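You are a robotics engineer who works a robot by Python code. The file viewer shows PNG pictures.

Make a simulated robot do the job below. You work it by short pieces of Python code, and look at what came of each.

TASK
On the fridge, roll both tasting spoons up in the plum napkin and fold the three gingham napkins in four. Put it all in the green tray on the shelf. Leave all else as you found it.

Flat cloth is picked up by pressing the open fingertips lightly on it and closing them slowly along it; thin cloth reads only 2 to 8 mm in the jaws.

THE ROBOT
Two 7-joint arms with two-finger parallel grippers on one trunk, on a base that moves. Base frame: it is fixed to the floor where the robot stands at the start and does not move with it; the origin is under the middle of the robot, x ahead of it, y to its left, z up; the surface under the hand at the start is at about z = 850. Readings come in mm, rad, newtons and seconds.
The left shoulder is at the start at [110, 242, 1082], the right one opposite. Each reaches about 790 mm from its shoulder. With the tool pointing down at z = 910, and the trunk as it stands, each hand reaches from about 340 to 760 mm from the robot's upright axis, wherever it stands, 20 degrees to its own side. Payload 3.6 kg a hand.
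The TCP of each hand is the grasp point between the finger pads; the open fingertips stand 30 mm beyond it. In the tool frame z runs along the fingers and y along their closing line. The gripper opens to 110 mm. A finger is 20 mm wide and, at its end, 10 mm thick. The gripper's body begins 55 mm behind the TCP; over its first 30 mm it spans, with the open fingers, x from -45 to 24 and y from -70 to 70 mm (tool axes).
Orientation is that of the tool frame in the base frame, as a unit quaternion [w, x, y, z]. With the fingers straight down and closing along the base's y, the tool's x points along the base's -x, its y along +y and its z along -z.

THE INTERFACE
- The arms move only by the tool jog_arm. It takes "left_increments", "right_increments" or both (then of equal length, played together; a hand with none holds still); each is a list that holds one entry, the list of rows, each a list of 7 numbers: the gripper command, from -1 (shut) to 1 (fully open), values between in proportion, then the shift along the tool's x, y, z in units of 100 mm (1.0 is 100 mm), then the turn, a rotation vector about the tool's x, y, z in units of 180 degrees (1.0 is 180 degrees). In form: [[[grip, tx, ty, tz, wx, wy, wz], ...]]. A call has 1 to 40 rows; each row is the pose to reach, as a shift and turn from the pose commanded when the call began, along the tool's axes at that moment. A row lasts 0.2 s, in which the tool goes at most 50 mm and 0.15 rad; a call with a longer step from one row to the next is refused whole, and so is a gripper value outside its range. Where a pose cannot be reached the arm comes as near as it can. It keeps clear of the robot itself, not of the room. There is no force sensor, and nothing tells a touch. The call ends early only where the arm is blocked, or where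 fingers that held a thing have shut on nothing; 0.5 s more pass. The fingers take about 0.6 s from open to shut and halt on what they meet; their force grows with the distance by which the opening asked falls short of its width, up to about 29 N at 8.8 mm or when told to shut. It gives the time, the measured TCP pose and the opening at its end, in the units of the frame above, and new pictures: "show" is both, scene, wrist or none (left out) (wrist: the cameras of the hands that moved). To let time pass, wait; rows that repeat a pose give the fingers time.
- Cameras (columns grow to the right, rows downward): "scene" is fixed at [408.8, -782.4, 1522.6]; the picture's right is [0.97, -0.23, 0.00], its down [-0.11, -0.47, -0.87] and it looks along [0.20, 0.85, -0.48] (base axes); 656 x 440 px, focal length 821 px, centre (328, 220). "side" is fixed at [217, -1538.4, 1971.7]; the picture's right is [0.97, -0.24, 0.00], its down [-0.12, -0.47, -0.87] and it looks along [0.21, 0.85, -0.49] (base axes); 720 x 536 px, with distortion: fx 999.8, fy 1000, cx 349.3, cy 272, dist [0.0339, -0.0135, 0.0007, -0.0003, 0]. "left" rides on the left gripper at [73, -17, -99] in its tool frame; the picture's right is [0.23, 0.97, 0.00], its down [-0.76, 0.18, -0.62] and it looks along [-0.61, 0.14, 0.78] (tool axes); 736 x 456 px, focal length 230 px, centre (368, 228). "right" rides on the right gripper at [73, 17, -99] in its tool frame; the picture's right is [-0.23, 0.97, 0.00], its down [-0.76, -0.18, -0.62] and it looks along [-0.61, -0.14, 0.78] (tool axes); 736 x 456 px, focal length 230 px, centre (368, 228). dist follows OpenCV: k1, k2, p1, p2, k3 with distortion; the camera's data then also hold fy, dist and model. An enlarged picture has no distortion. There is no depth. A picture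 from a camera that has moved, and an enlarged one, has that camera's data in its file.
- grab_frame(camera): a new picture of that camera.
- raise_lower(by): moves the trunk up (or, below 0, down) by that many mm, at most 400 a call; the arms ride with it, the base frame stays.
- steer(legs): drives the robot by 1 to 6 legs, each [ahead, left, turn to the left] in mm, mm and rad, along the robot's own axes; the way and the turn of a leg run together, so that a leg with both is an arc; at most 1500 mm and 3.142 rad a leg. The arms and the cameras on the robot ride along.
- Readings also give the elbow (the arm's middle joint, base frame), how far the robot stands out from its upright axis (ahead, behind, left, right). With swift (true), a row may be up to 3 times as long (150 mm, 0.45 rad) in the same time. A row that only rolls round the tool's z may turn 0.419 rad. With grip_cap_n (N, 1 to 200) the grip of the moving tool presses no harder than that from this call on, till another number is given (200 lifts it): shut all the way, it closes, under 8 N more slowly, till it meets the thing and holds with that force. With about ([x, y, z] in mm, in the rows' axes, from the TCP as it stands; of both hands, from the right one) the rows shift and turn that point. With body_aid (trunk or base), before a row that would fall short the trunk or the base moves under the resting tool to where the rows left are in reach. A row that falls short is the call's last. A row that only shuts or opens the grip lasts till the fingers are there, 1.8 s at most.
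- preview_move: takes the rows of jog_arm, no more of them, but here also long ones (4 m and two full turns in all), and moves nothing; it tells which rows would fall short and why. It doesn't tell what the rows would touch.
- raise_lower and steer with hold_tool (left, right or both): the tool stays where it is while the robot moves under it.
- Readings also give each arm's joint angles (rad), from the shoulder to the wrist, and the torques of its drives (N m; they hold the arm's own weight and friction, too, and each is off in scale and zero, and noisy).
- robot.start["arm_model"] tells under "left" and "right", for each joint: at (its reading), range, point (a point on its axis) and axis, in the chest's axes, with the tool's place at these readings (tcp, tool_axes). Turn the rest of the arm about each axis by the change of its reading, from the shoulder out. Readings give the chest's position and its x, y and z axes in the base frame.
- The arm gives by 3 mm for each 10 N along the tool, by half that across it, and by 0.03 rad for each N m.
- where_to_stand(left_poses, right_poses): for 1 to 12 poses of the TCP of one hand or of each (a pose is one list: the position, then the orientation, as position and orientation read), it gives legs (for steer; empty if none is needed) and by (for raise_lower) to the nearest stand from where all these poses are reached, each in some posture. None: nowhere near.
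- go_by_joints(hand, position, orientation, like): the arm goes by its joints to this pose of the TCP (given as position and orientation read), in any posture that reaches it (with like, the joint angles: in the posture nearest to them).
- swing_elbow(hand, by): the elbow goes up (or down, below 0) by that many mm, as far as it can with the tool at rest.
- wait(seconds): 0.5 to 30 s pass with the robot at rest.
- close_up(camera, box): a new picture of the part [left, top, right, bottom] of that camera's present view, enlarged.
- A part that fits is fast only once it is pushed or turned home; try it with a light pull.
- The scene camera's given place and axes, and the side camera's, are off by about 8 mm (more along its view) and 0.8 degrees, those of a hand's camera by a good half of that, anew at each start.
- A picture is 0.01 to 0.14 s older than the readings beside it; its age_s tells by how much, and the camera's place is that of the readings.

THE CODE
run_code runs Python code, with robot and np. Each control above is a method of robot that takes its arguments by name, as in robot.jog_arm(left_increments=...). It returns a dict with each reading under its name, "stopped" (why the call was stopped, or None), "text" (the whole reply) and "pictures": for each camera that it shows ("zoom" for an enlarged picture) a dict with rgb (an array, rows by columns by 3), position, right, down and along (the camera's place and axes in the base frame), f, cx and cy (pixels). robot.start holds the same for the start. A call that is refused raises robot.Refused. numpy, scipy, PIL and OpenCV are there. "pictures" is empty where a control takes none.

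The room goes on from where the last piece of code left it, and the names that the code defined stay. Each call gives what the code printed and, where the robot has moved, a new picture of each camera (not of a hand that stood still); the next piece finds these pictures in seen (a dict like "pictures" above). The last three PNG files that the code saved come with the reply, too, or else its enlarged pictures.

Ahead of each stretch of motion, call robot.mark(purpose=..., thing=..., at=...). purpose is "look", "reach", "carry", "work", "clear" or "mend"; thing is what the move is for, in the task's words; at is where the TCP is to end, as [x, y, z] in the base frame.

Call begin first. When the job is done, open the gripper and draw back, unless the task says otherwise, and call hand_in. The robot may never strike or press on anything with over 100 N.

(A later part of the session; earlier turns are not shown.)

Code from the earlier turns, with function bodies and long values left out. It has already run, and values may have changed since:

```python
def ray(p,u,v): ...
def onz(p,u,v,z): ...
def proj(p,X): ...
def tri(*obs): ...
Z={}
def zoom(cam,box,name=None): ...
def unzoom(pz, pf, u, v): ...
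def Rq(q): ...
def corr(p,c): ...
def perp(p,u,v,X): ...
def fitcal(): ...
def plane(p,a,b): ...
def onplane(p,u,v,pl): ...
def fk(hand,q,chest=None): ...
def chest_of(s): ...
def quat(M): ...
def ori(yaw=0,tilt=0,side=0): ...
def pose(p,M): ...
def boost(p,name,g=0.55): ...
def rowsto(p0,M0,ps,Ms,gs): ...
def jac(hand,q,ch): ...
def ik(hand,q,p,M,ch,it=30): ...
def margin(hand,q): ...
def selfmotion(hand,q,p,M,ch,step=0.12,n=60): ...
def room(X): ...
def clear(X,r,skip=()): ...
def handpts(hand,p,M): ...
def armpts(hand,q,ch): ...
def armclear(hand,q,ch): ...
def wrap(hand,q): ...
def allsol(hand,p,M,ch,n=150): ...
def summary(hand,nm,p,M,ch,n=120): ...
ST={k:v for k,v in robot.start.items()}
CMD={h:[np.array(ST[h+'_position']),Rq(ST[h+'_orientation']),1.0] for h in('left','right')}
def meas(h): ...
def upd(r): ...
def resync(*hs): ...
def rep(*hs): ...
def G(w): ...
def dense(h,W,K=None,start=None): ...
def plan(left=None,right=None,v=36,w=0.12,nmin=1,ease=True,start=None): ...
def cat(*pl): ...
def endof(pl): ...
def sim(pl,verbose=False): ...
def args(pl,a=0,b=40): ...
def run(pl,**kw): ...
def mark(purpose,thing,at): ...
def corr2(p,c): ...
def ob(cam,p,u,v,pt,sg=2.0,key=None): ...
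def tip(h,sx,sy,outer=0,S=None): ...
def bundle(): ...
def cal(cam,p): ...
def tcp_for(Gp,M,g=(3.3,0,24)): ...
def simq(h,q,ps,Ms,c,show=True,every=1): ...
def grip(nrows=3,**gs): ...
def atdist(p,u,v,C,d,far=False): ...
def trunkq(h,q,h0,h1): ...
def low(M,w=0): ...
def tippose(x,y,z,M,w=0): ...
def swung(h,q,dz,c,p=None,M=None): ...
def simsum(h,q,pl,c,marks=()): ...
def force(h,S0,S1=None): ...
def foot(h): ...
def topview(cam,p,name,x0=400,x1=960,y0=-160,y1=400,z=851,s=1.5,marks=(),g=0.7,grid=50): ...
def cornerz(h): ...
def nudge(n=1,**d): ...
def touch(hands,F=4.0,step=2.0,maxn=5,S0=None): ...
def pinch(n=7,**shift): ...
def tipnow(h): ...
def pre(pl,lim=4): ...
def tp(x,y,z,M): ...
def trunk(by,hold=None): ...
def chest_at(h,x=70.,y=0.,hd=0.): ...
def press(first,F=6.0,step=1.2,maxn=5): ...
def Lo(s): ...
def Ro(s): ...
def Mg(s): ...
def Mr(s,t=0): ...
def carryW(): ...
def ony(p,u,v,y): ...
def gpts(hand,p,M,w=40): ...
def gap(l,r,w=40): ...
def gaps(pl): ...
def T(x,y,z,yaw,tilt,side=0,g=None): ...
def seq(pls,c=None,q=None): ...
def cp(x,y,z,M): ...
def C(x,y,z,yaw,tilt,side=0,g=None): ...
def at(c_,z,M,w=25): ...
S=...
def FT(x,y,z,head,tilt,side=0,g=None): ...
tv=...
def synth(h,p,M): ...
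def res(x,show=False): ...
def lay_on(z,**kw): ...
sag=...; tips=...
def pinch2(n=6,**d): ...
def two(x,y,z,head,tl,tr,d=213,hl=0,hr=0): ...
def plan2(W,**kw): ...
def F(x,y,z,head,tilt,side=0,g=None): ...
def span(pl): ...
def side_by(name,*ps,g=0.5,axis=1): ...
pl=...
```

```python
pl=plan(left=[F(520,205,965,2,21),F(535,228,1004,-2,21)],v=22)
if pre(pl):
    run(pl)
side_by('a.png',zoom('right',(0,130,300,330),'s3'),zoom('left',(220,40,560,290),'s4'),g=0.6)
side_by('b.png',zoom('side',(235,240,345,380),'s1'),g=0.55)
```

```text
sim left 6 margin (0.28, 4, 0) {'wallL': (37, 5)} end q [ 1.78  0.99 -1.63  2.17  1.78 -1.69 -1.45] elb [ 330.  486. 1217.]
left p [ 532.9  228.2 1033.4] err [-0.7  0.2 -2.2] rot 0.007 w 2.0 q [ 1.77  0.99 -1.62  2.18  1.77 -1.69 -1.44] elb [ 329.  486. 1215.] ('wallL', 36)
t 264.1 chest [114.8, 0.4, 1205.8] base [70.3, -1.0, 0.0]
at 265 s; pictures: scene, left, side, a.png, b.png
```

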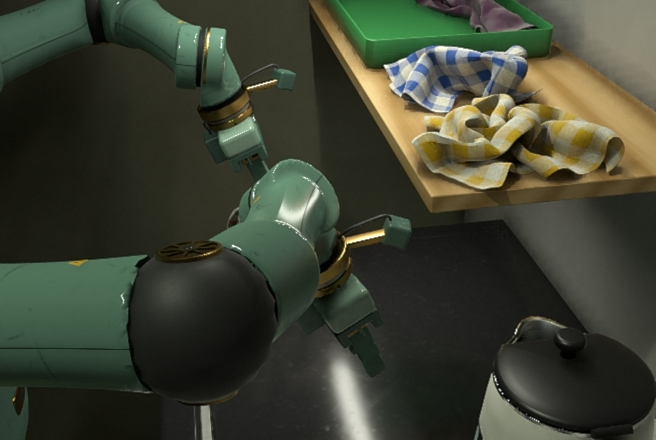

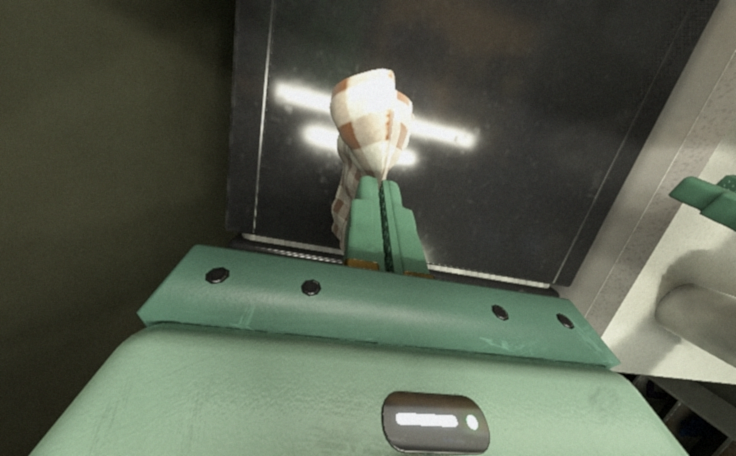

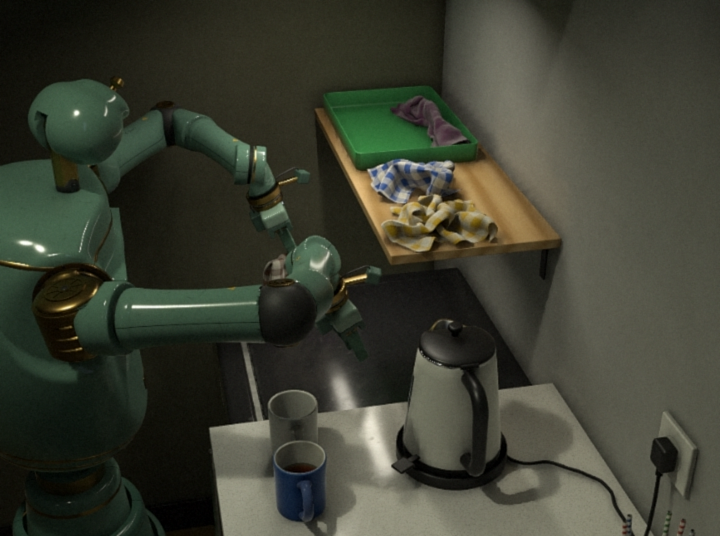

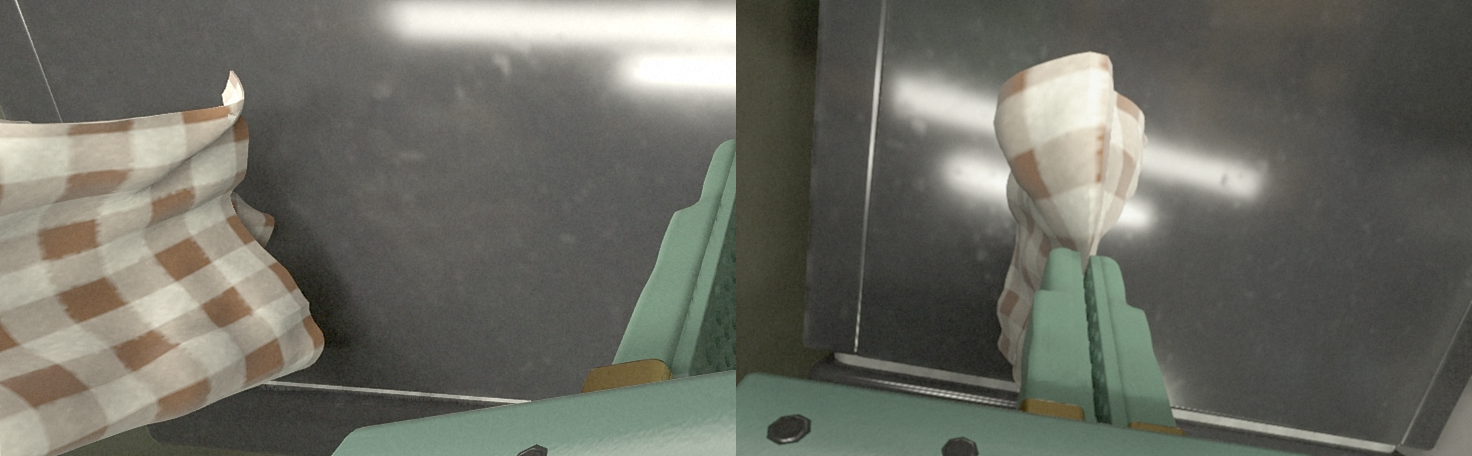

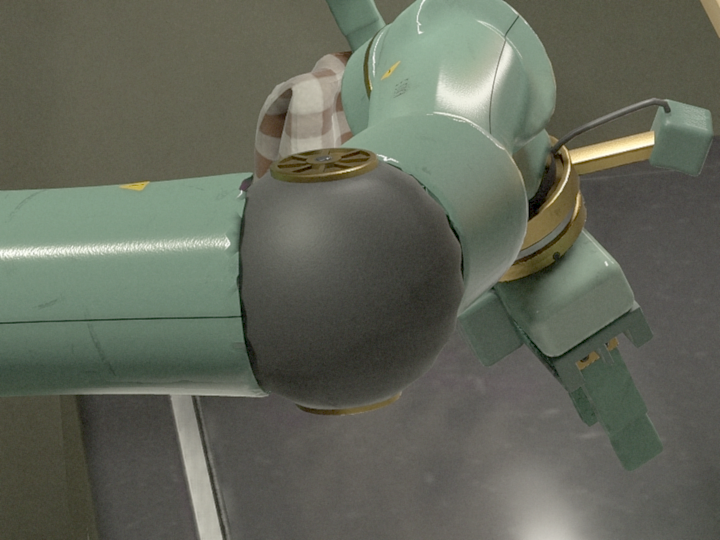

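```python
pl=plan(left=[F(535,200,975,-2,21),F(535,145,922,-2,21),F(535,98,878,-2,21),F(535,76,858,-2,21)],v=20)
print(min(gap((a,A),CMD['right']) for a,A in zip(*pl['left'][:2])))
if pre(pl):
    mark('work','brown gingham napkin',pl['left'][0][-1]); run(pl)
    tv(430,650,20,290,s=2.7,z=856)
```

```text
43.0
sim left 13 margin (0.34, 4, 0) {'wallL': (41, 0)} end q [ 1.47  0.46 -1.76  1.91  1.38 -1.61 -1.12] elb [ 417.  356. 1132.]
left p [534.4  74.9 887.4] err [ 0.8 -1.1 -2.2] rot 0.007 w 2.0 q [ 1.46  0.46 -1.75  1.91  1.37 -1.62 -1.11] elb [ 417.  355. 1129.] ('fridge', 77)
t 268.5 chest [114.8, 0.2, 1205.8] base [70.3, -1.0, 0.0]
at 268 s; pictures: scene, left, side, a.png
```

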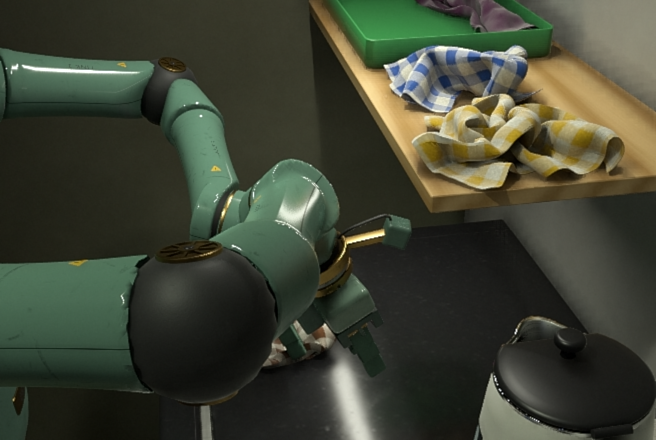

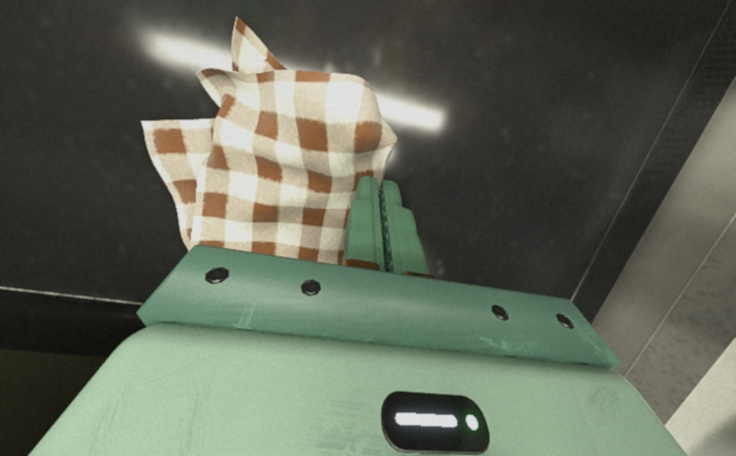

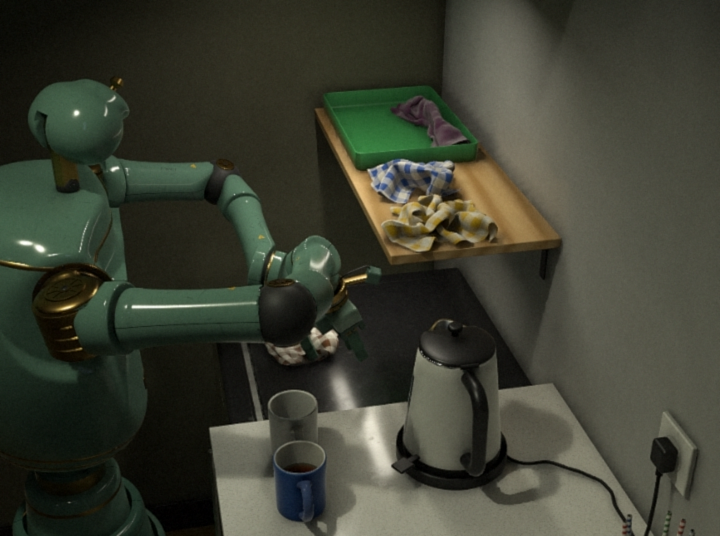

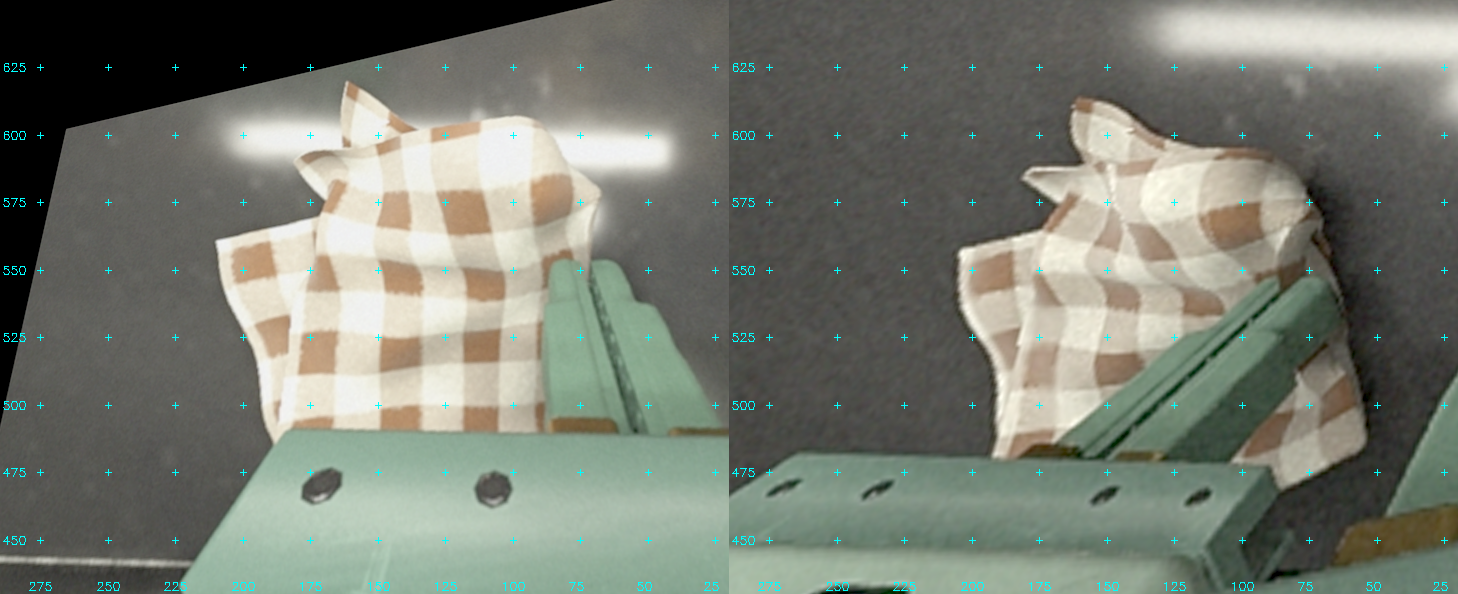

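```python
r=robot.grab_frame(camera='left'); print(r['text'][:60])
rep('left','right')
side_by('a.png',zoom('left',(120,0,420,270),'s4'),g=0.7)
side_by('b.png',zoom('right',(100,170,300,320),'s3'),g=0.6)
side_by('c.png',zoom('side',(255,315,350,380),'s1'),zoom('scene',(255,305,355,380),'s2'),g=0.55)
```

```text
taken
left p [534.4  74.9 887.4] err [ 0.8 -1.1 -2.2] rot 0.007 w 2.0 q [ 1.46  0.46 -1.75  1.91  1.37 -1.62 -1.11] elb [ 417.  355. 1129.] ('fridge', 77)
right p [583.9 -85.8 991.5] err [ 0.8 -0.4 -2.1] rot 0.007 w 32.3 q [ 1.87  0.49 -1.9   1.86 -2.26  1.36  0.87] elb [ 420. -364. 1244.] ('shelf', 22)
t 268.5 chest [114.8, 0.2, 1205.8] base [70.3, -1.0, 0.0]
at 268 s; pictures: a.png, b.png, c.png
```

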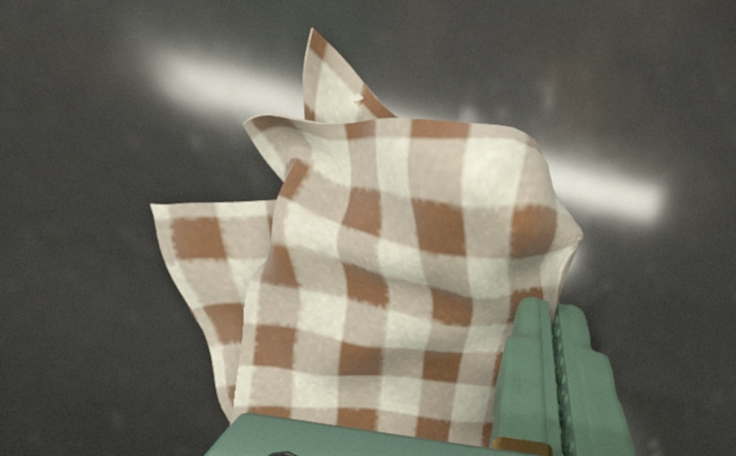

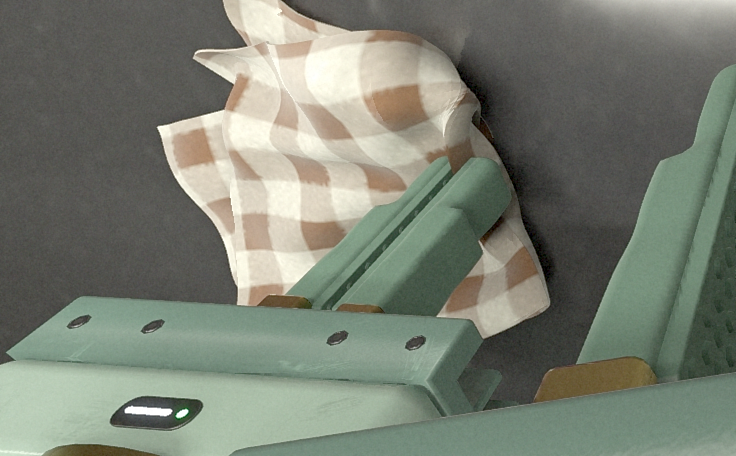

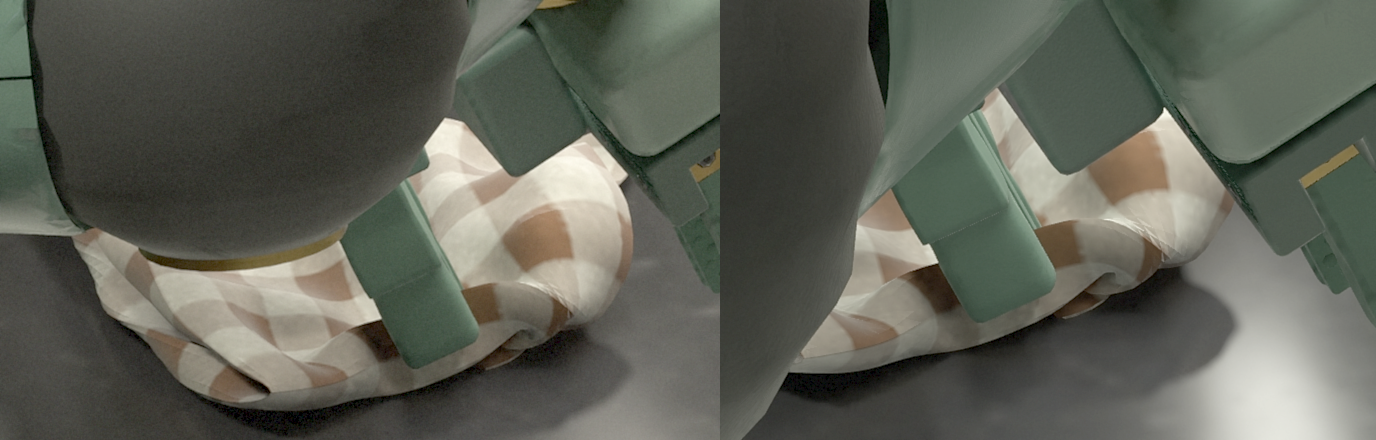

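```python
l=cal('left',Z['s4']); r_=cal('right',Z['s3'])
for n,a,b in[('Dtip',(244,122),(193,52)),('D pleat',(300,162),(240,75)),('A',(151,204),(158,127)),('far edge brown',(360,122),(300,38)),('far edge 2',(440,119),(385,31)),('ridge end',(583,237),(468,90)),('left edge',(246,300),(232,180))]:
    X,e=tri((l,*a),(r_,*b)); print(n,X.round(1),e)
print('Ctip',tri((l,312,28),(cal('right',S['right']),*proj(cal('right',S['right']),[613,159,856]))))
```

```text
Dtip [588.4 177.4 860.2] [1.7, 1.7]
D pleat [580.4 161.4 859.9] [2.1, 2.1]
A [558.6 210.4 852.8] [2.7, 2.7]
far edge brown [595.3 145.8 849.7] [4.8, 4.8]
far edge 2 [600.4 119.7 841.9] [8.5, 8.5]
ridge end [576.2  68.6 864.4] [1.3, 1.3]
left edge [534.2 184.4 851.3] [0.3, 0.3]
Ctip (array([615.307, 157.305, 860.543]), [3.1, 3.1])
at 268 s; pictures: none, as the robot has not moved
```

```python
p0,M0,g0=CMD['left']
pl=plan(left=[(p0,M0,G(10)),(p0+[0,-4,3],M0,G(28))],nmin=3,ease=False)
pl=cat(pl,plan(left=[F(535,74,893,-2,21,0,G(28)),F(570,148,895,0,20,3),F(580,162,866,0,20,4),F(580,162,847,0,20,4)],start=endof(pl),v=26))
if pre(pl):
    mark('mend','brown gingham napkin',pl['left'][0][-1]); run(pl); sag()
    side_by('a.png',zoom('left',(250,100,520,290),'s4'),zoom('right',(100,140,300,300),'s3'),g=0.6)
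    tv(430,650,20,290,s=2.7,z=854,name='b.png')
```

```text
sim left 11 margin (0.55, 4, 5) {} end q [ 1.41  0.71 -1.66  1.83  1.35 -1.38 -1.5 ] elb [ 378.  423. 1126.]
left p [580.  163.2 880.1] err [ 0.8 -0.9  1.6] rot 0.009 w 27.7 q [ 1.41  0.71 -1.66  1.83  1.34 -1.38 -1.49] elb [ 378.  422. 1127.] ('fridge', 67)
t 271.8 chest [113.9, -0.2, 1206.0] base [70.2, -1.0, 0.0]
left cmd 845.4 meas 847.0
right cmd 962.0 meas 960.0
at 272 s; pictures: scene, left, side, a.png, b.png
```

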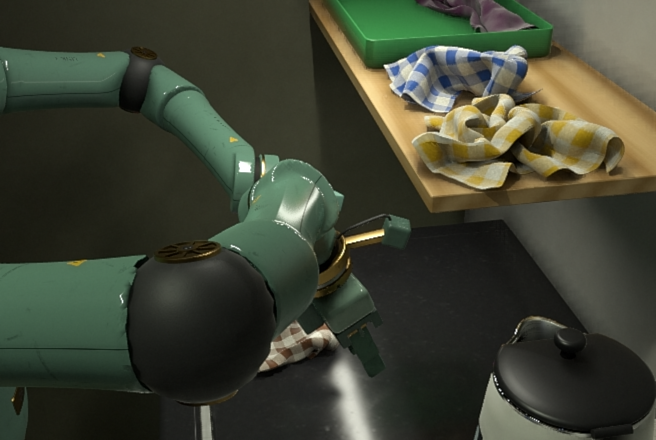

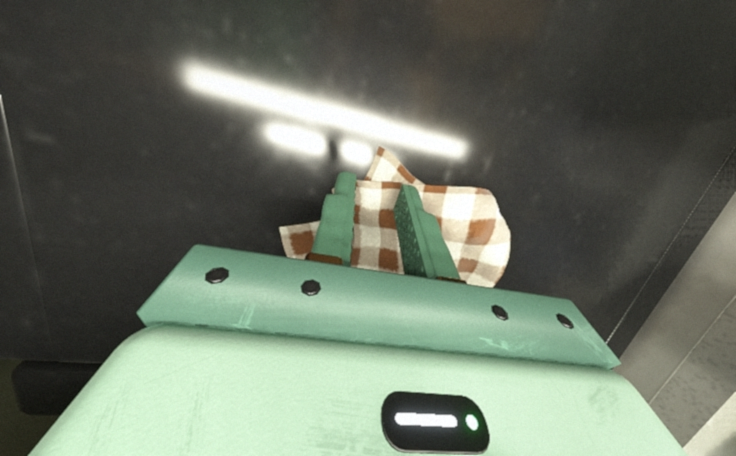

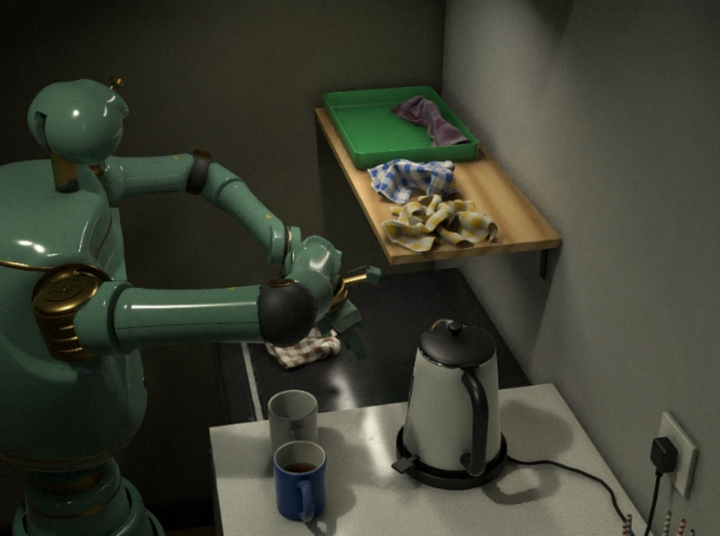

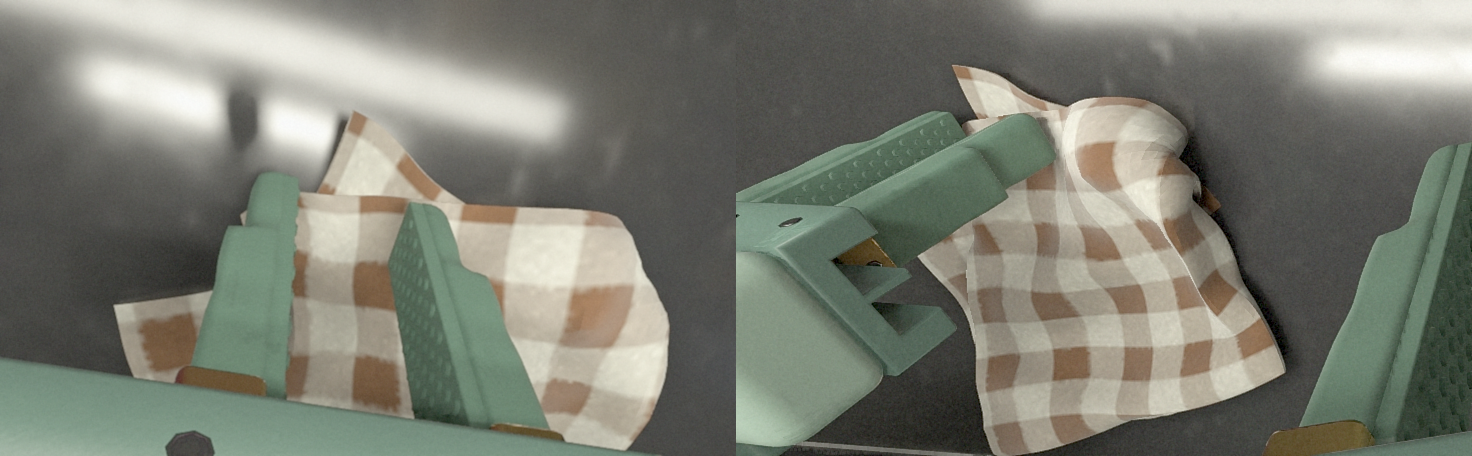

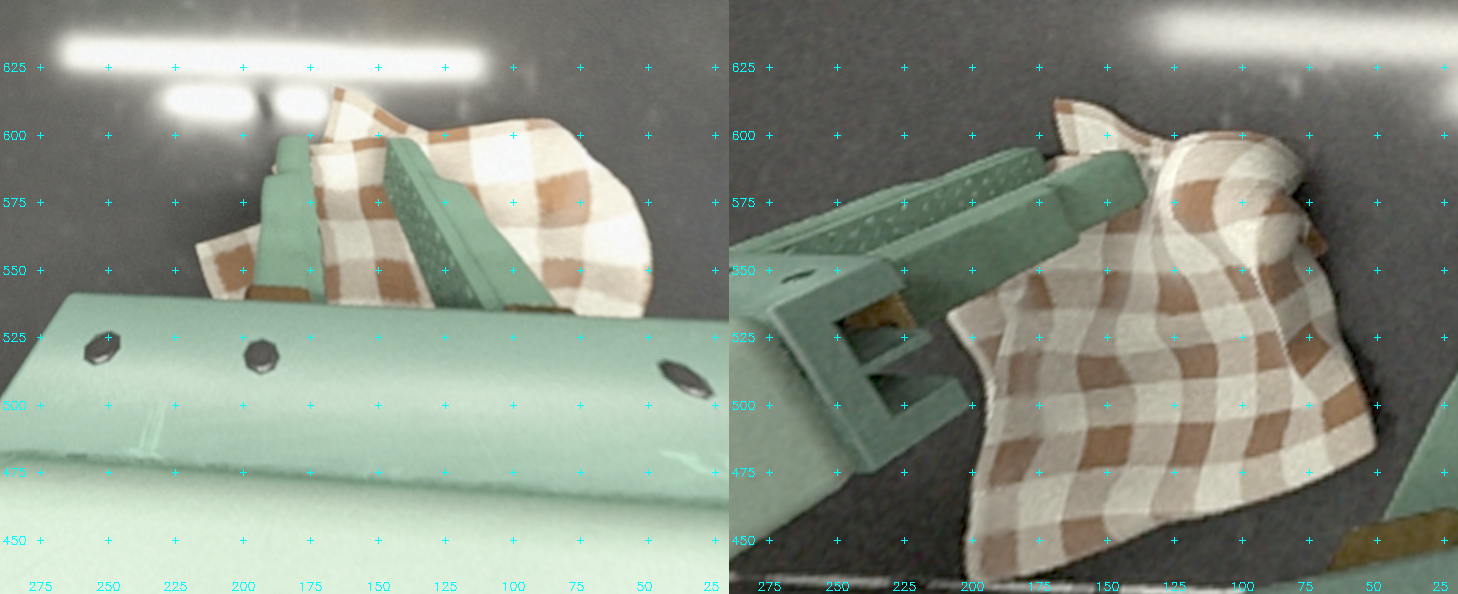

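```python
pinch2(left=(-0.8,[0,0,-1.0])); sag()
if ST['left_grip_width']>1.2:
    pl=plan(left=[F(578,162,875,0,20,2),F(555,155,945,0,22)],v=24)
    if pre(pl): run(pl)
side_by('a.png',zoom('left',(200,80,540,310),'s4'),zoom('right',(30,130,330,330),'s3'),g=0.6)
```

```text
left p [579.8 163.3 879.6] err [ 0.6 -0.8  2.9] rot 0.012 w 5.0 q [ 1.4   0.71 -1.66  1.83  1.34 -1.38 -1.49] elb [ 378.  423. 1126.] ('fridge', 66)
t 278.6 chest [114.0, -0.1, 1205.9] base [70.3, -1.0, 0.0]
left cmd 844.4 meas 847.3
right cmd 962.0 meas 960.1
sim left 6 margin (0.47, 4, 5) {} end q [ 1.63  0.72 -1.66  2.05  1.59 -1.67 -1.26] elb [ 385.  426. 1183.]
left p [553.1 154.5 974.5] err [ 0.1 -0.5 -2.1] rot 0.007 w 2.3 q [ 1.65  0.72 -1.68  2.05  1.58 -1.66 -1.24] elb [ 387.  426. 1186.] ('shelf', 61)
t 280.2 chest [115.0, 0.2, 1205.2] base [70.3, -1.0, 0.0]
at 280 s; pictures: scene, left, side, a.png
```

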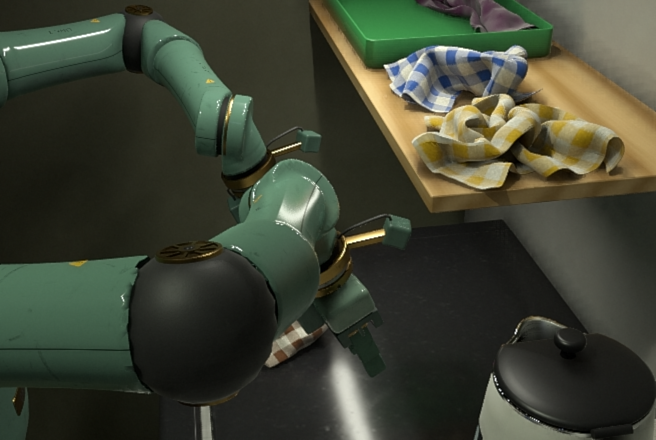

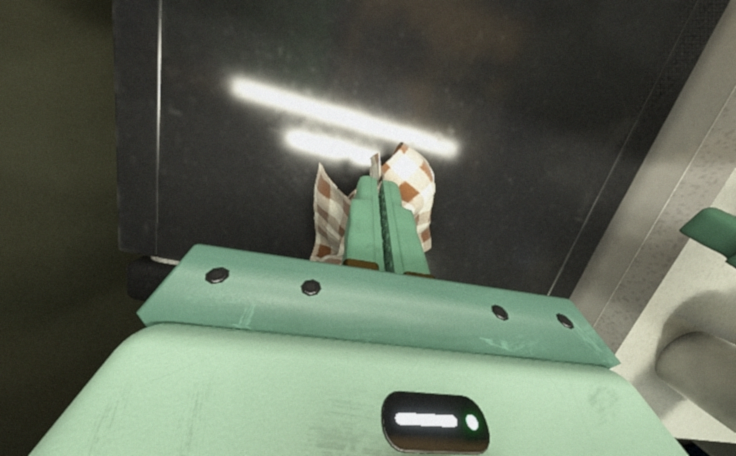

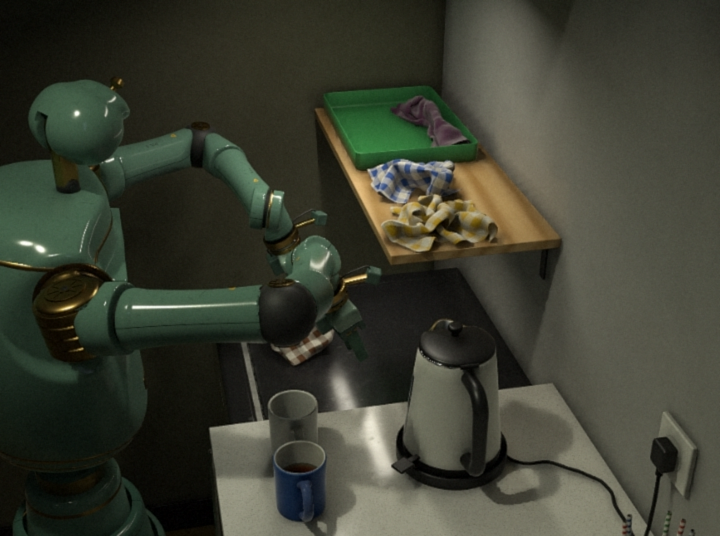

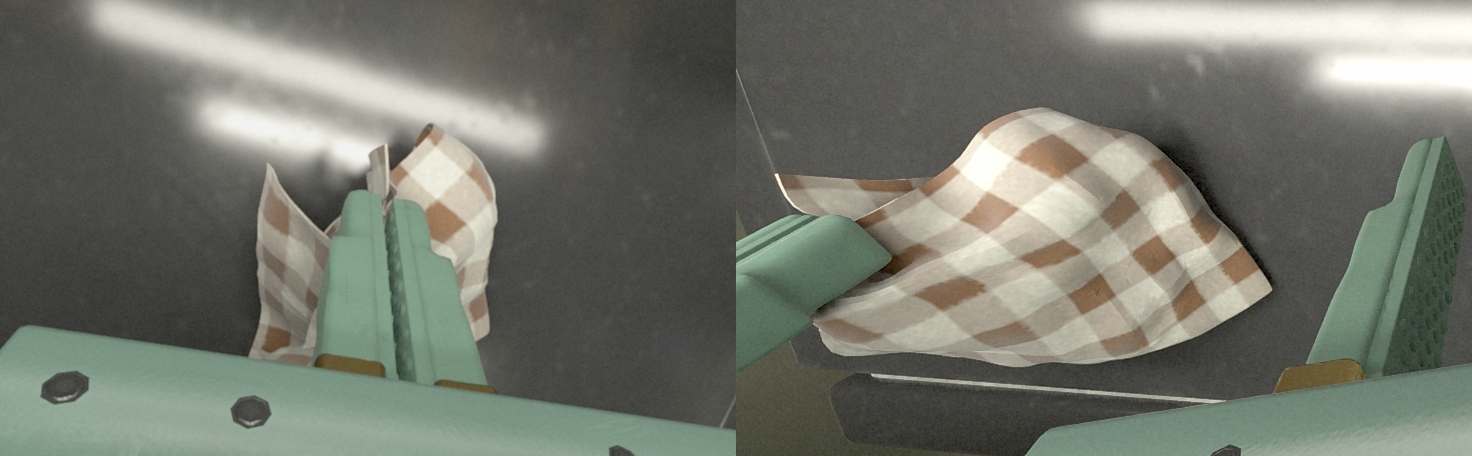

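```python
pl=plan(left=[F(585,142,900,0,21),F(600,135,860,0,20)],v=24)
p1,M1,_=endof(pl)['left']
po=plan(left=[(p1,M1,G(10)),(p1+[0,0,2],M1,G(28))],start=endof(pl),nmin=3,ease=False)
pu=plan(left=[F(598,137,892,0,20),F(560,190,910,0,20)],start=endof(po),v=26)
if pre(cat(pl,po,pu)):
    mark('mend','brown gingham napkin',pu['left'][0][-1]); run(cat(pl,po,pu))
    tv(430,660,20,290,s=2.7,z=853,name='b.png')
```

```text
sim left 15 margin (0.5, 4, 0) {} end q [ 1.57  0.8  -1.68  2.    1.52 -1.56 -1.4 ] elb [ 369.  447. 1167.]
left p [559.4 189.4 939.7] err [ 0.3 -0.6 -1.9] rot 0.009 w 28.4 q [ 1.56  0.8  -1.68  2.01  1.5  -1.57 -1.38] elb [ 369.  446. 1165.] ('wallL', 75)
t 284.4 chest [115.2, 0.2, 1205.2] base [70.3, -1.0, 0.0]
at 284 s; pictures: scene, left, side, b.png
```

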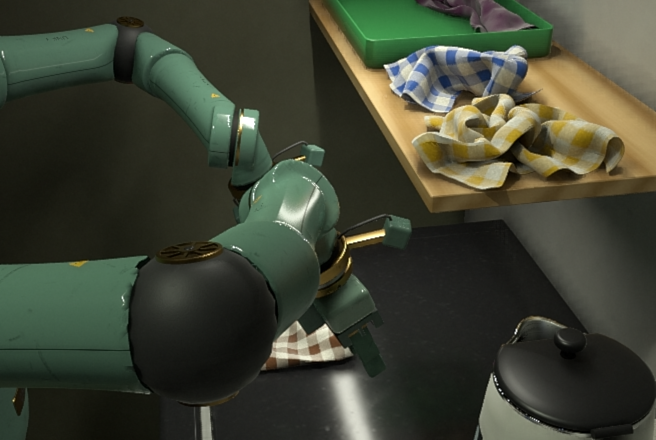

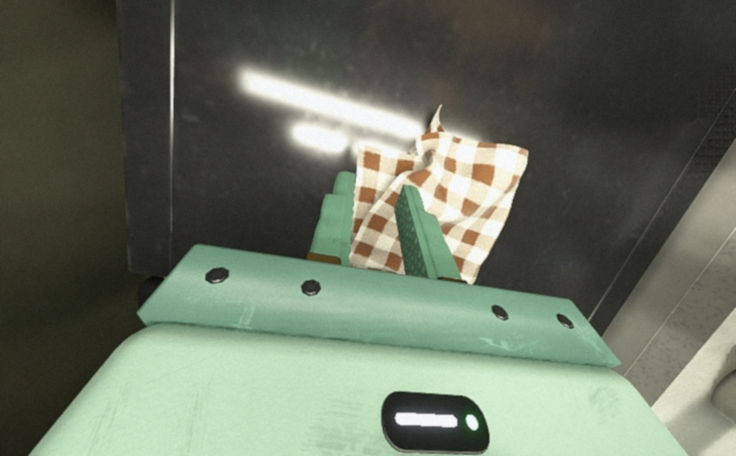

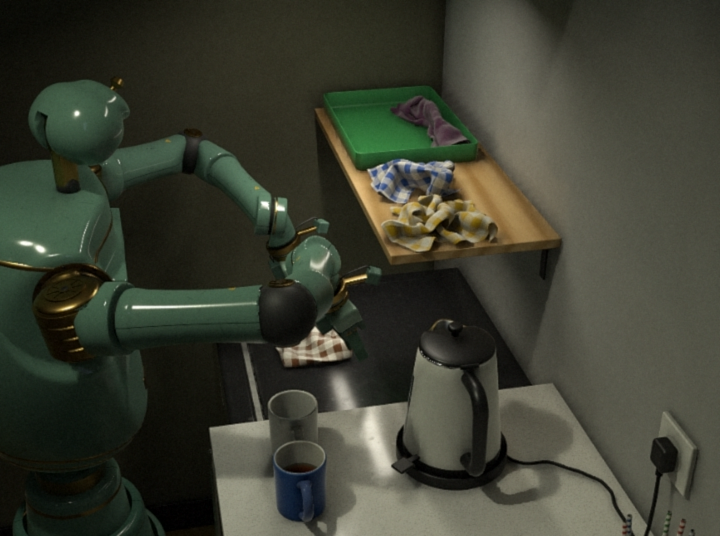

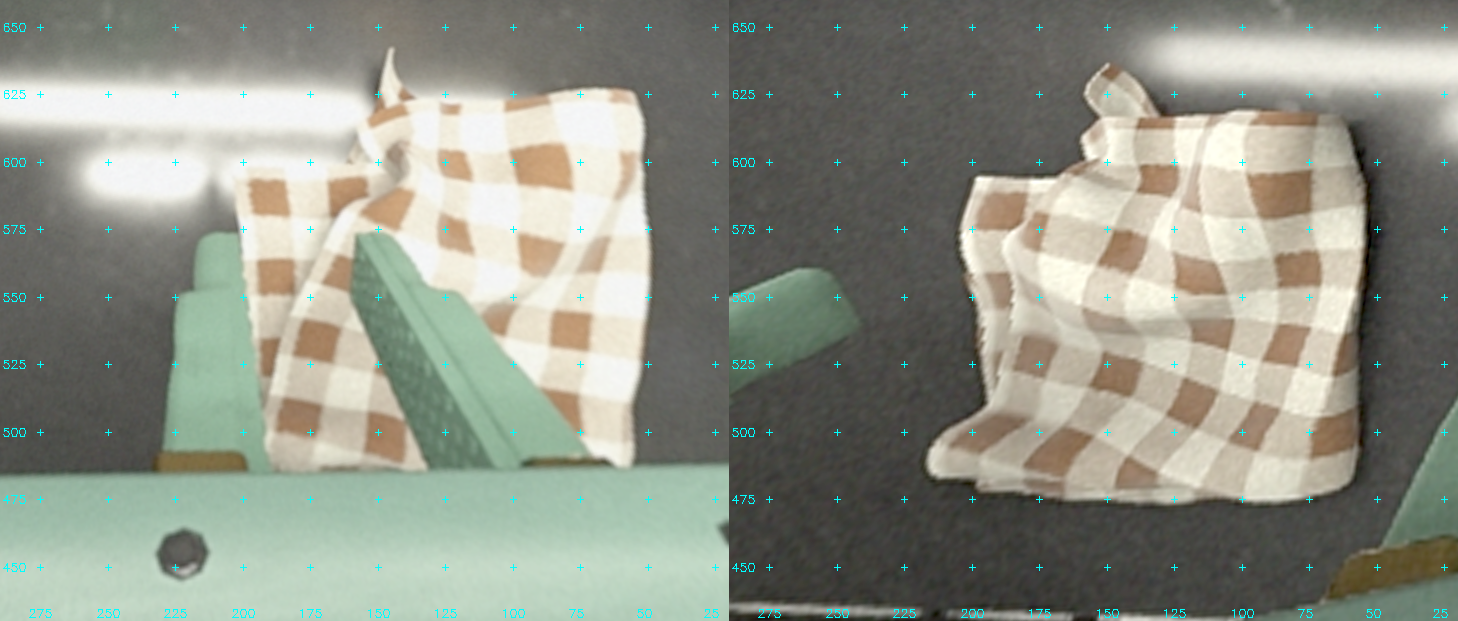

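```python
side_by('a.png',zoom('left',(335,95,470,215),'s4'),zoom('left',(330,135,410,275),'s5'),g=0.7)
side_by('b.png',zoom('right',(130,140,260,240),'s3'),zoom('right',(120,200,240,300),'s2'),g=0.6)
side_by('c.png',zoom('side',(265,315,365,380),'s1'),zoom('scene',(255,305,365,385),'s0'),g=0.55)
```

```text
at 284 s; pictures: a.png, b.png, c.png
```

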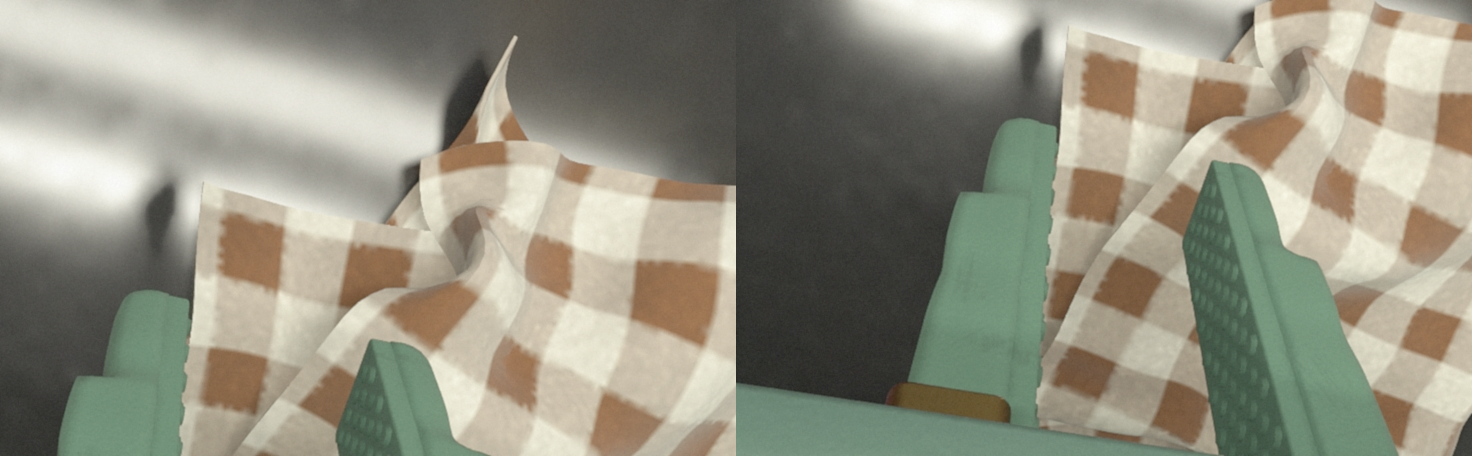

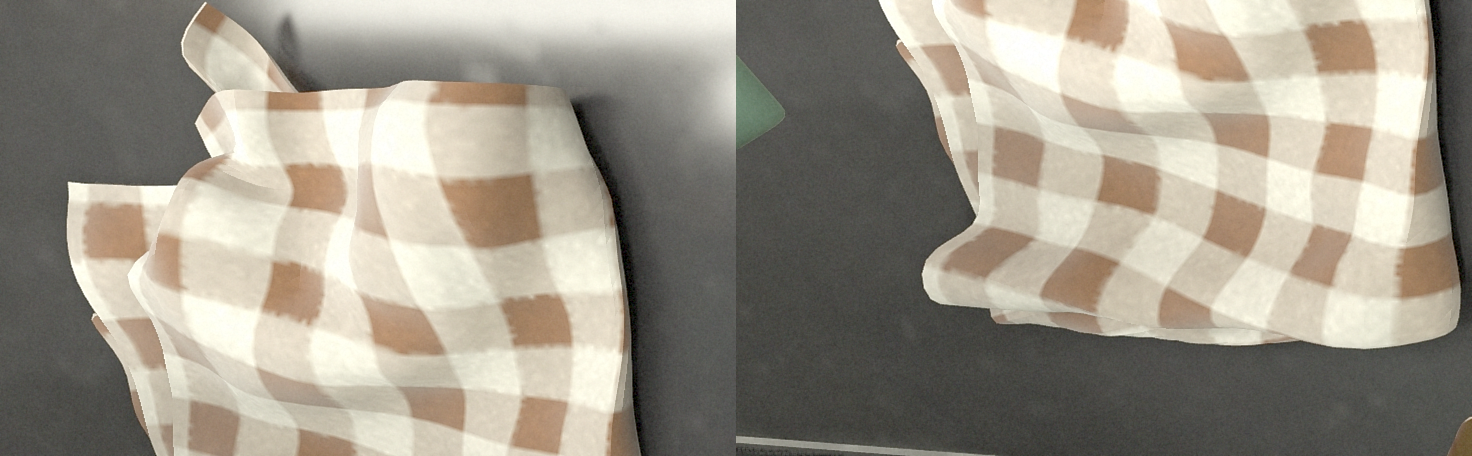

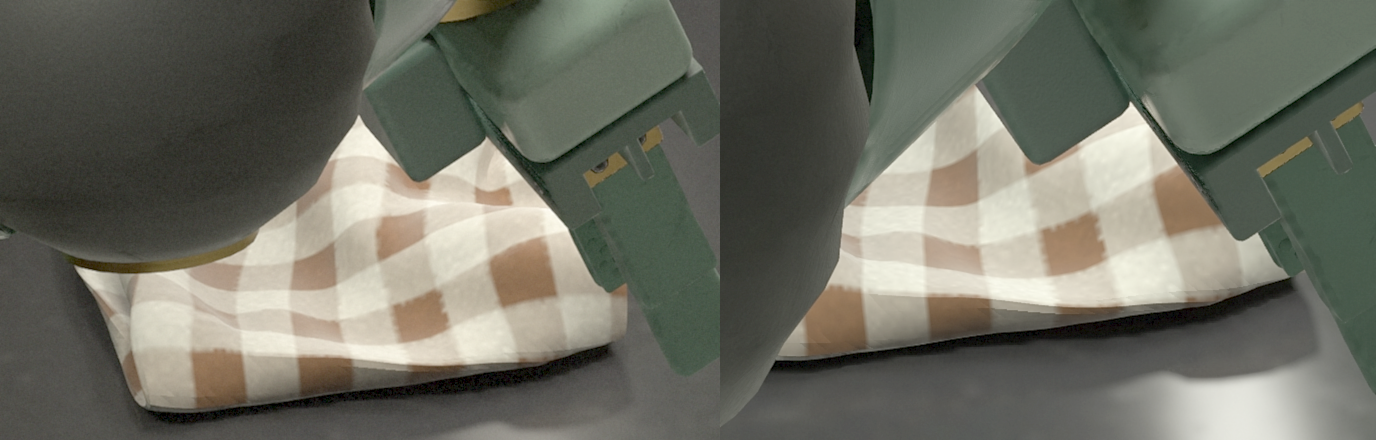

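```python
def finger_at(x,y,z,M,w,sy):
    """TCP that puts the lower edge of finger sy (+1/-1 in tool y) at x,y,z, at its inner face"""
    return np.array([x,y,z],float)-M@[-10*np.sign(M[2,0]),sy*(w/2),30]
Mw=ori(-180+2,-9,-1.5)
a=[(finger_at(598,135,895,Mw,10,1),Mw,G(10)),(finger_at(605,117,868,Mw,4,1),Mw,G(4)),(finger_at(605,117,845,Mw,4,1),Mw,G(4))]
pl=plan(left=a,v=22)
print(min(gap((p,M),CMD['right']) for p,M in zip(*pl['left'][:2])))
if pre(pl):
    mark('mend','brown gingham napkin',finger_at(605,117,845,Mw,80,1)); run(pl); sag()
    ws=np.linspace(4,80,11)[1:]
    pw={'left':(np.array([finger_at(605,117,845,Mw,w,1) for w in ws]),np.array([Mw]*len(ws)),np.array([G(w) for w in ws]))}
    pu=plan(left=[(finger_at(603,117,875,Mw,80,1),None,None),F(570,150,925,0,20,0,G(70))],start=endof(pw),v=28)
    run(cat(pw,pu))
    tv(430,660,20,290,s=2.7,z=853,name='b.png')
```

```text
76.8
sim left 8 margin (0.59, 4, 0) {'shelf': (35, 3)} end q [ 1.48  0.43 -1.69  1.47  1.68 -1.55 -1.54] elb [ 422.  344. 1134.]
left p [611.1 117.6 879.1] err [ 1.  -0.8  2.9] rot 0.01 w 3.0 q [ 1.48  0.42 -1.68  1.47  1.68 -1.56 -1.52] elb [ 422.  344. 1133.] ('shelf', 63)
t 286.4 chest [113.7, 0.0, 1205.3] base [70.2, -1.0, 0.0]
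left cmd 844.8 meas 847.6
right cmd 962.0 meas 960.2
left p [568.7 149.4 955.4] err [-0.4 -0.6 -1.2] rot 0.007 w 71.3 q [ 1.61  0.68 -1.68  1.95  1.57 -1.61 -1.31] elb [ 394.  415. 1175.] ('shelf', 66)
t 289.9 chest [115.3, -0.1, 1204.9] base [70.3, -1.0, 0.0]
at 290 s; pictures: scene, left, side, b.png
```

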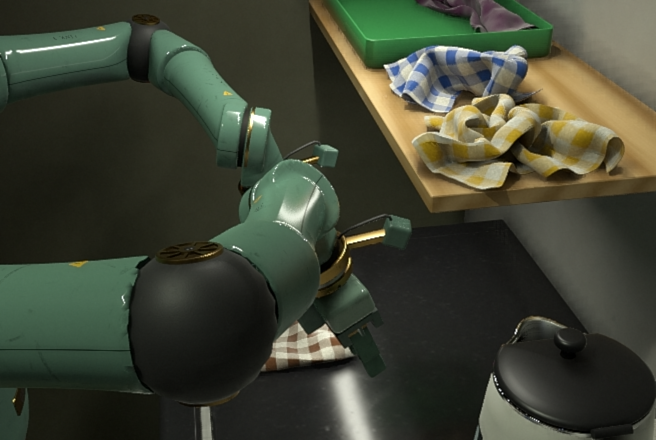

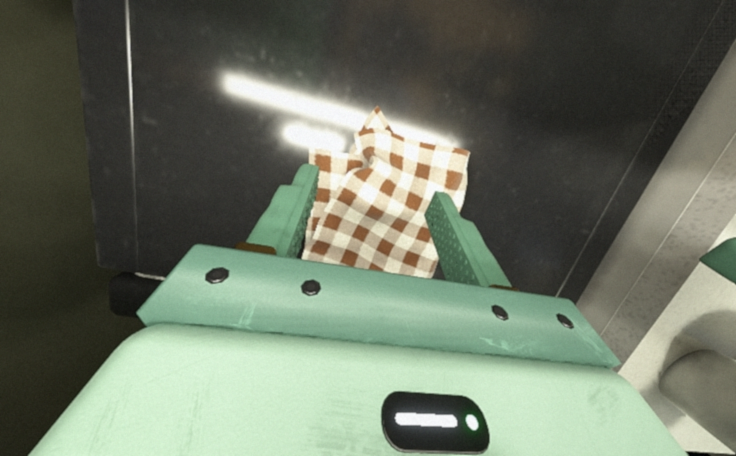

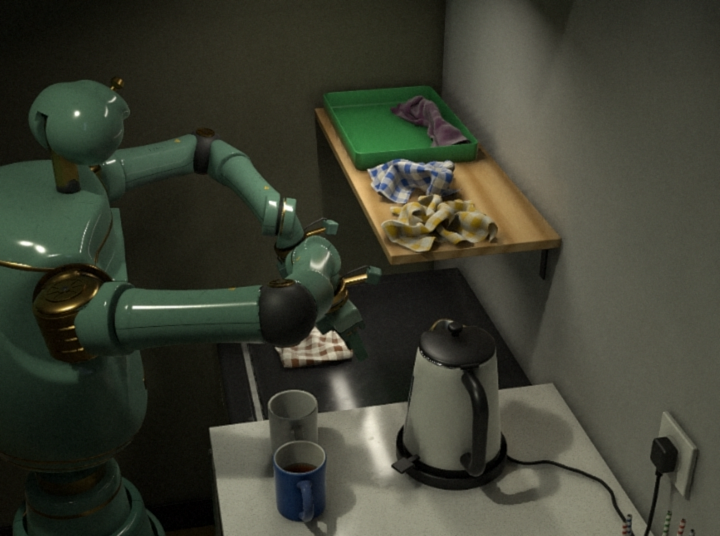

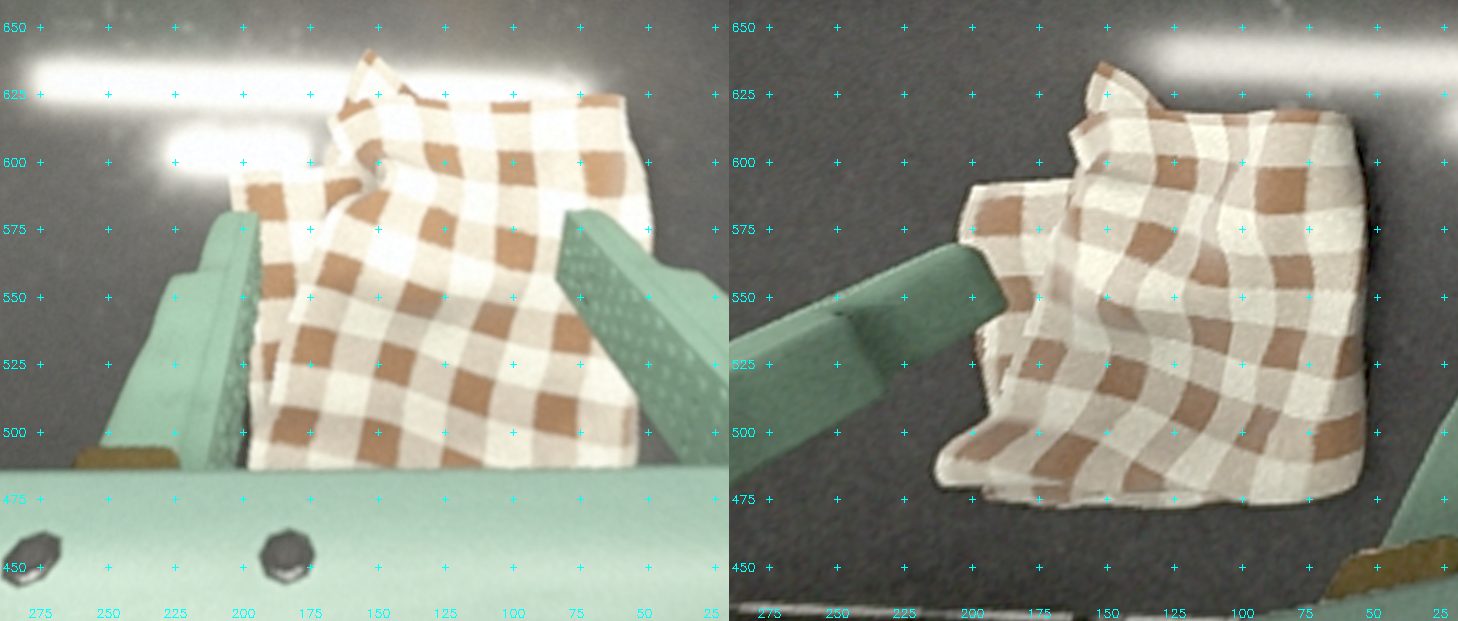

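```python
side_by('a.png',zoom('left',(335,95,425,175),'s4'),zoom('right',(140,130,240,210),'s3'),g=0.7)
```

```text
at 290 s; pictures: a.png
```

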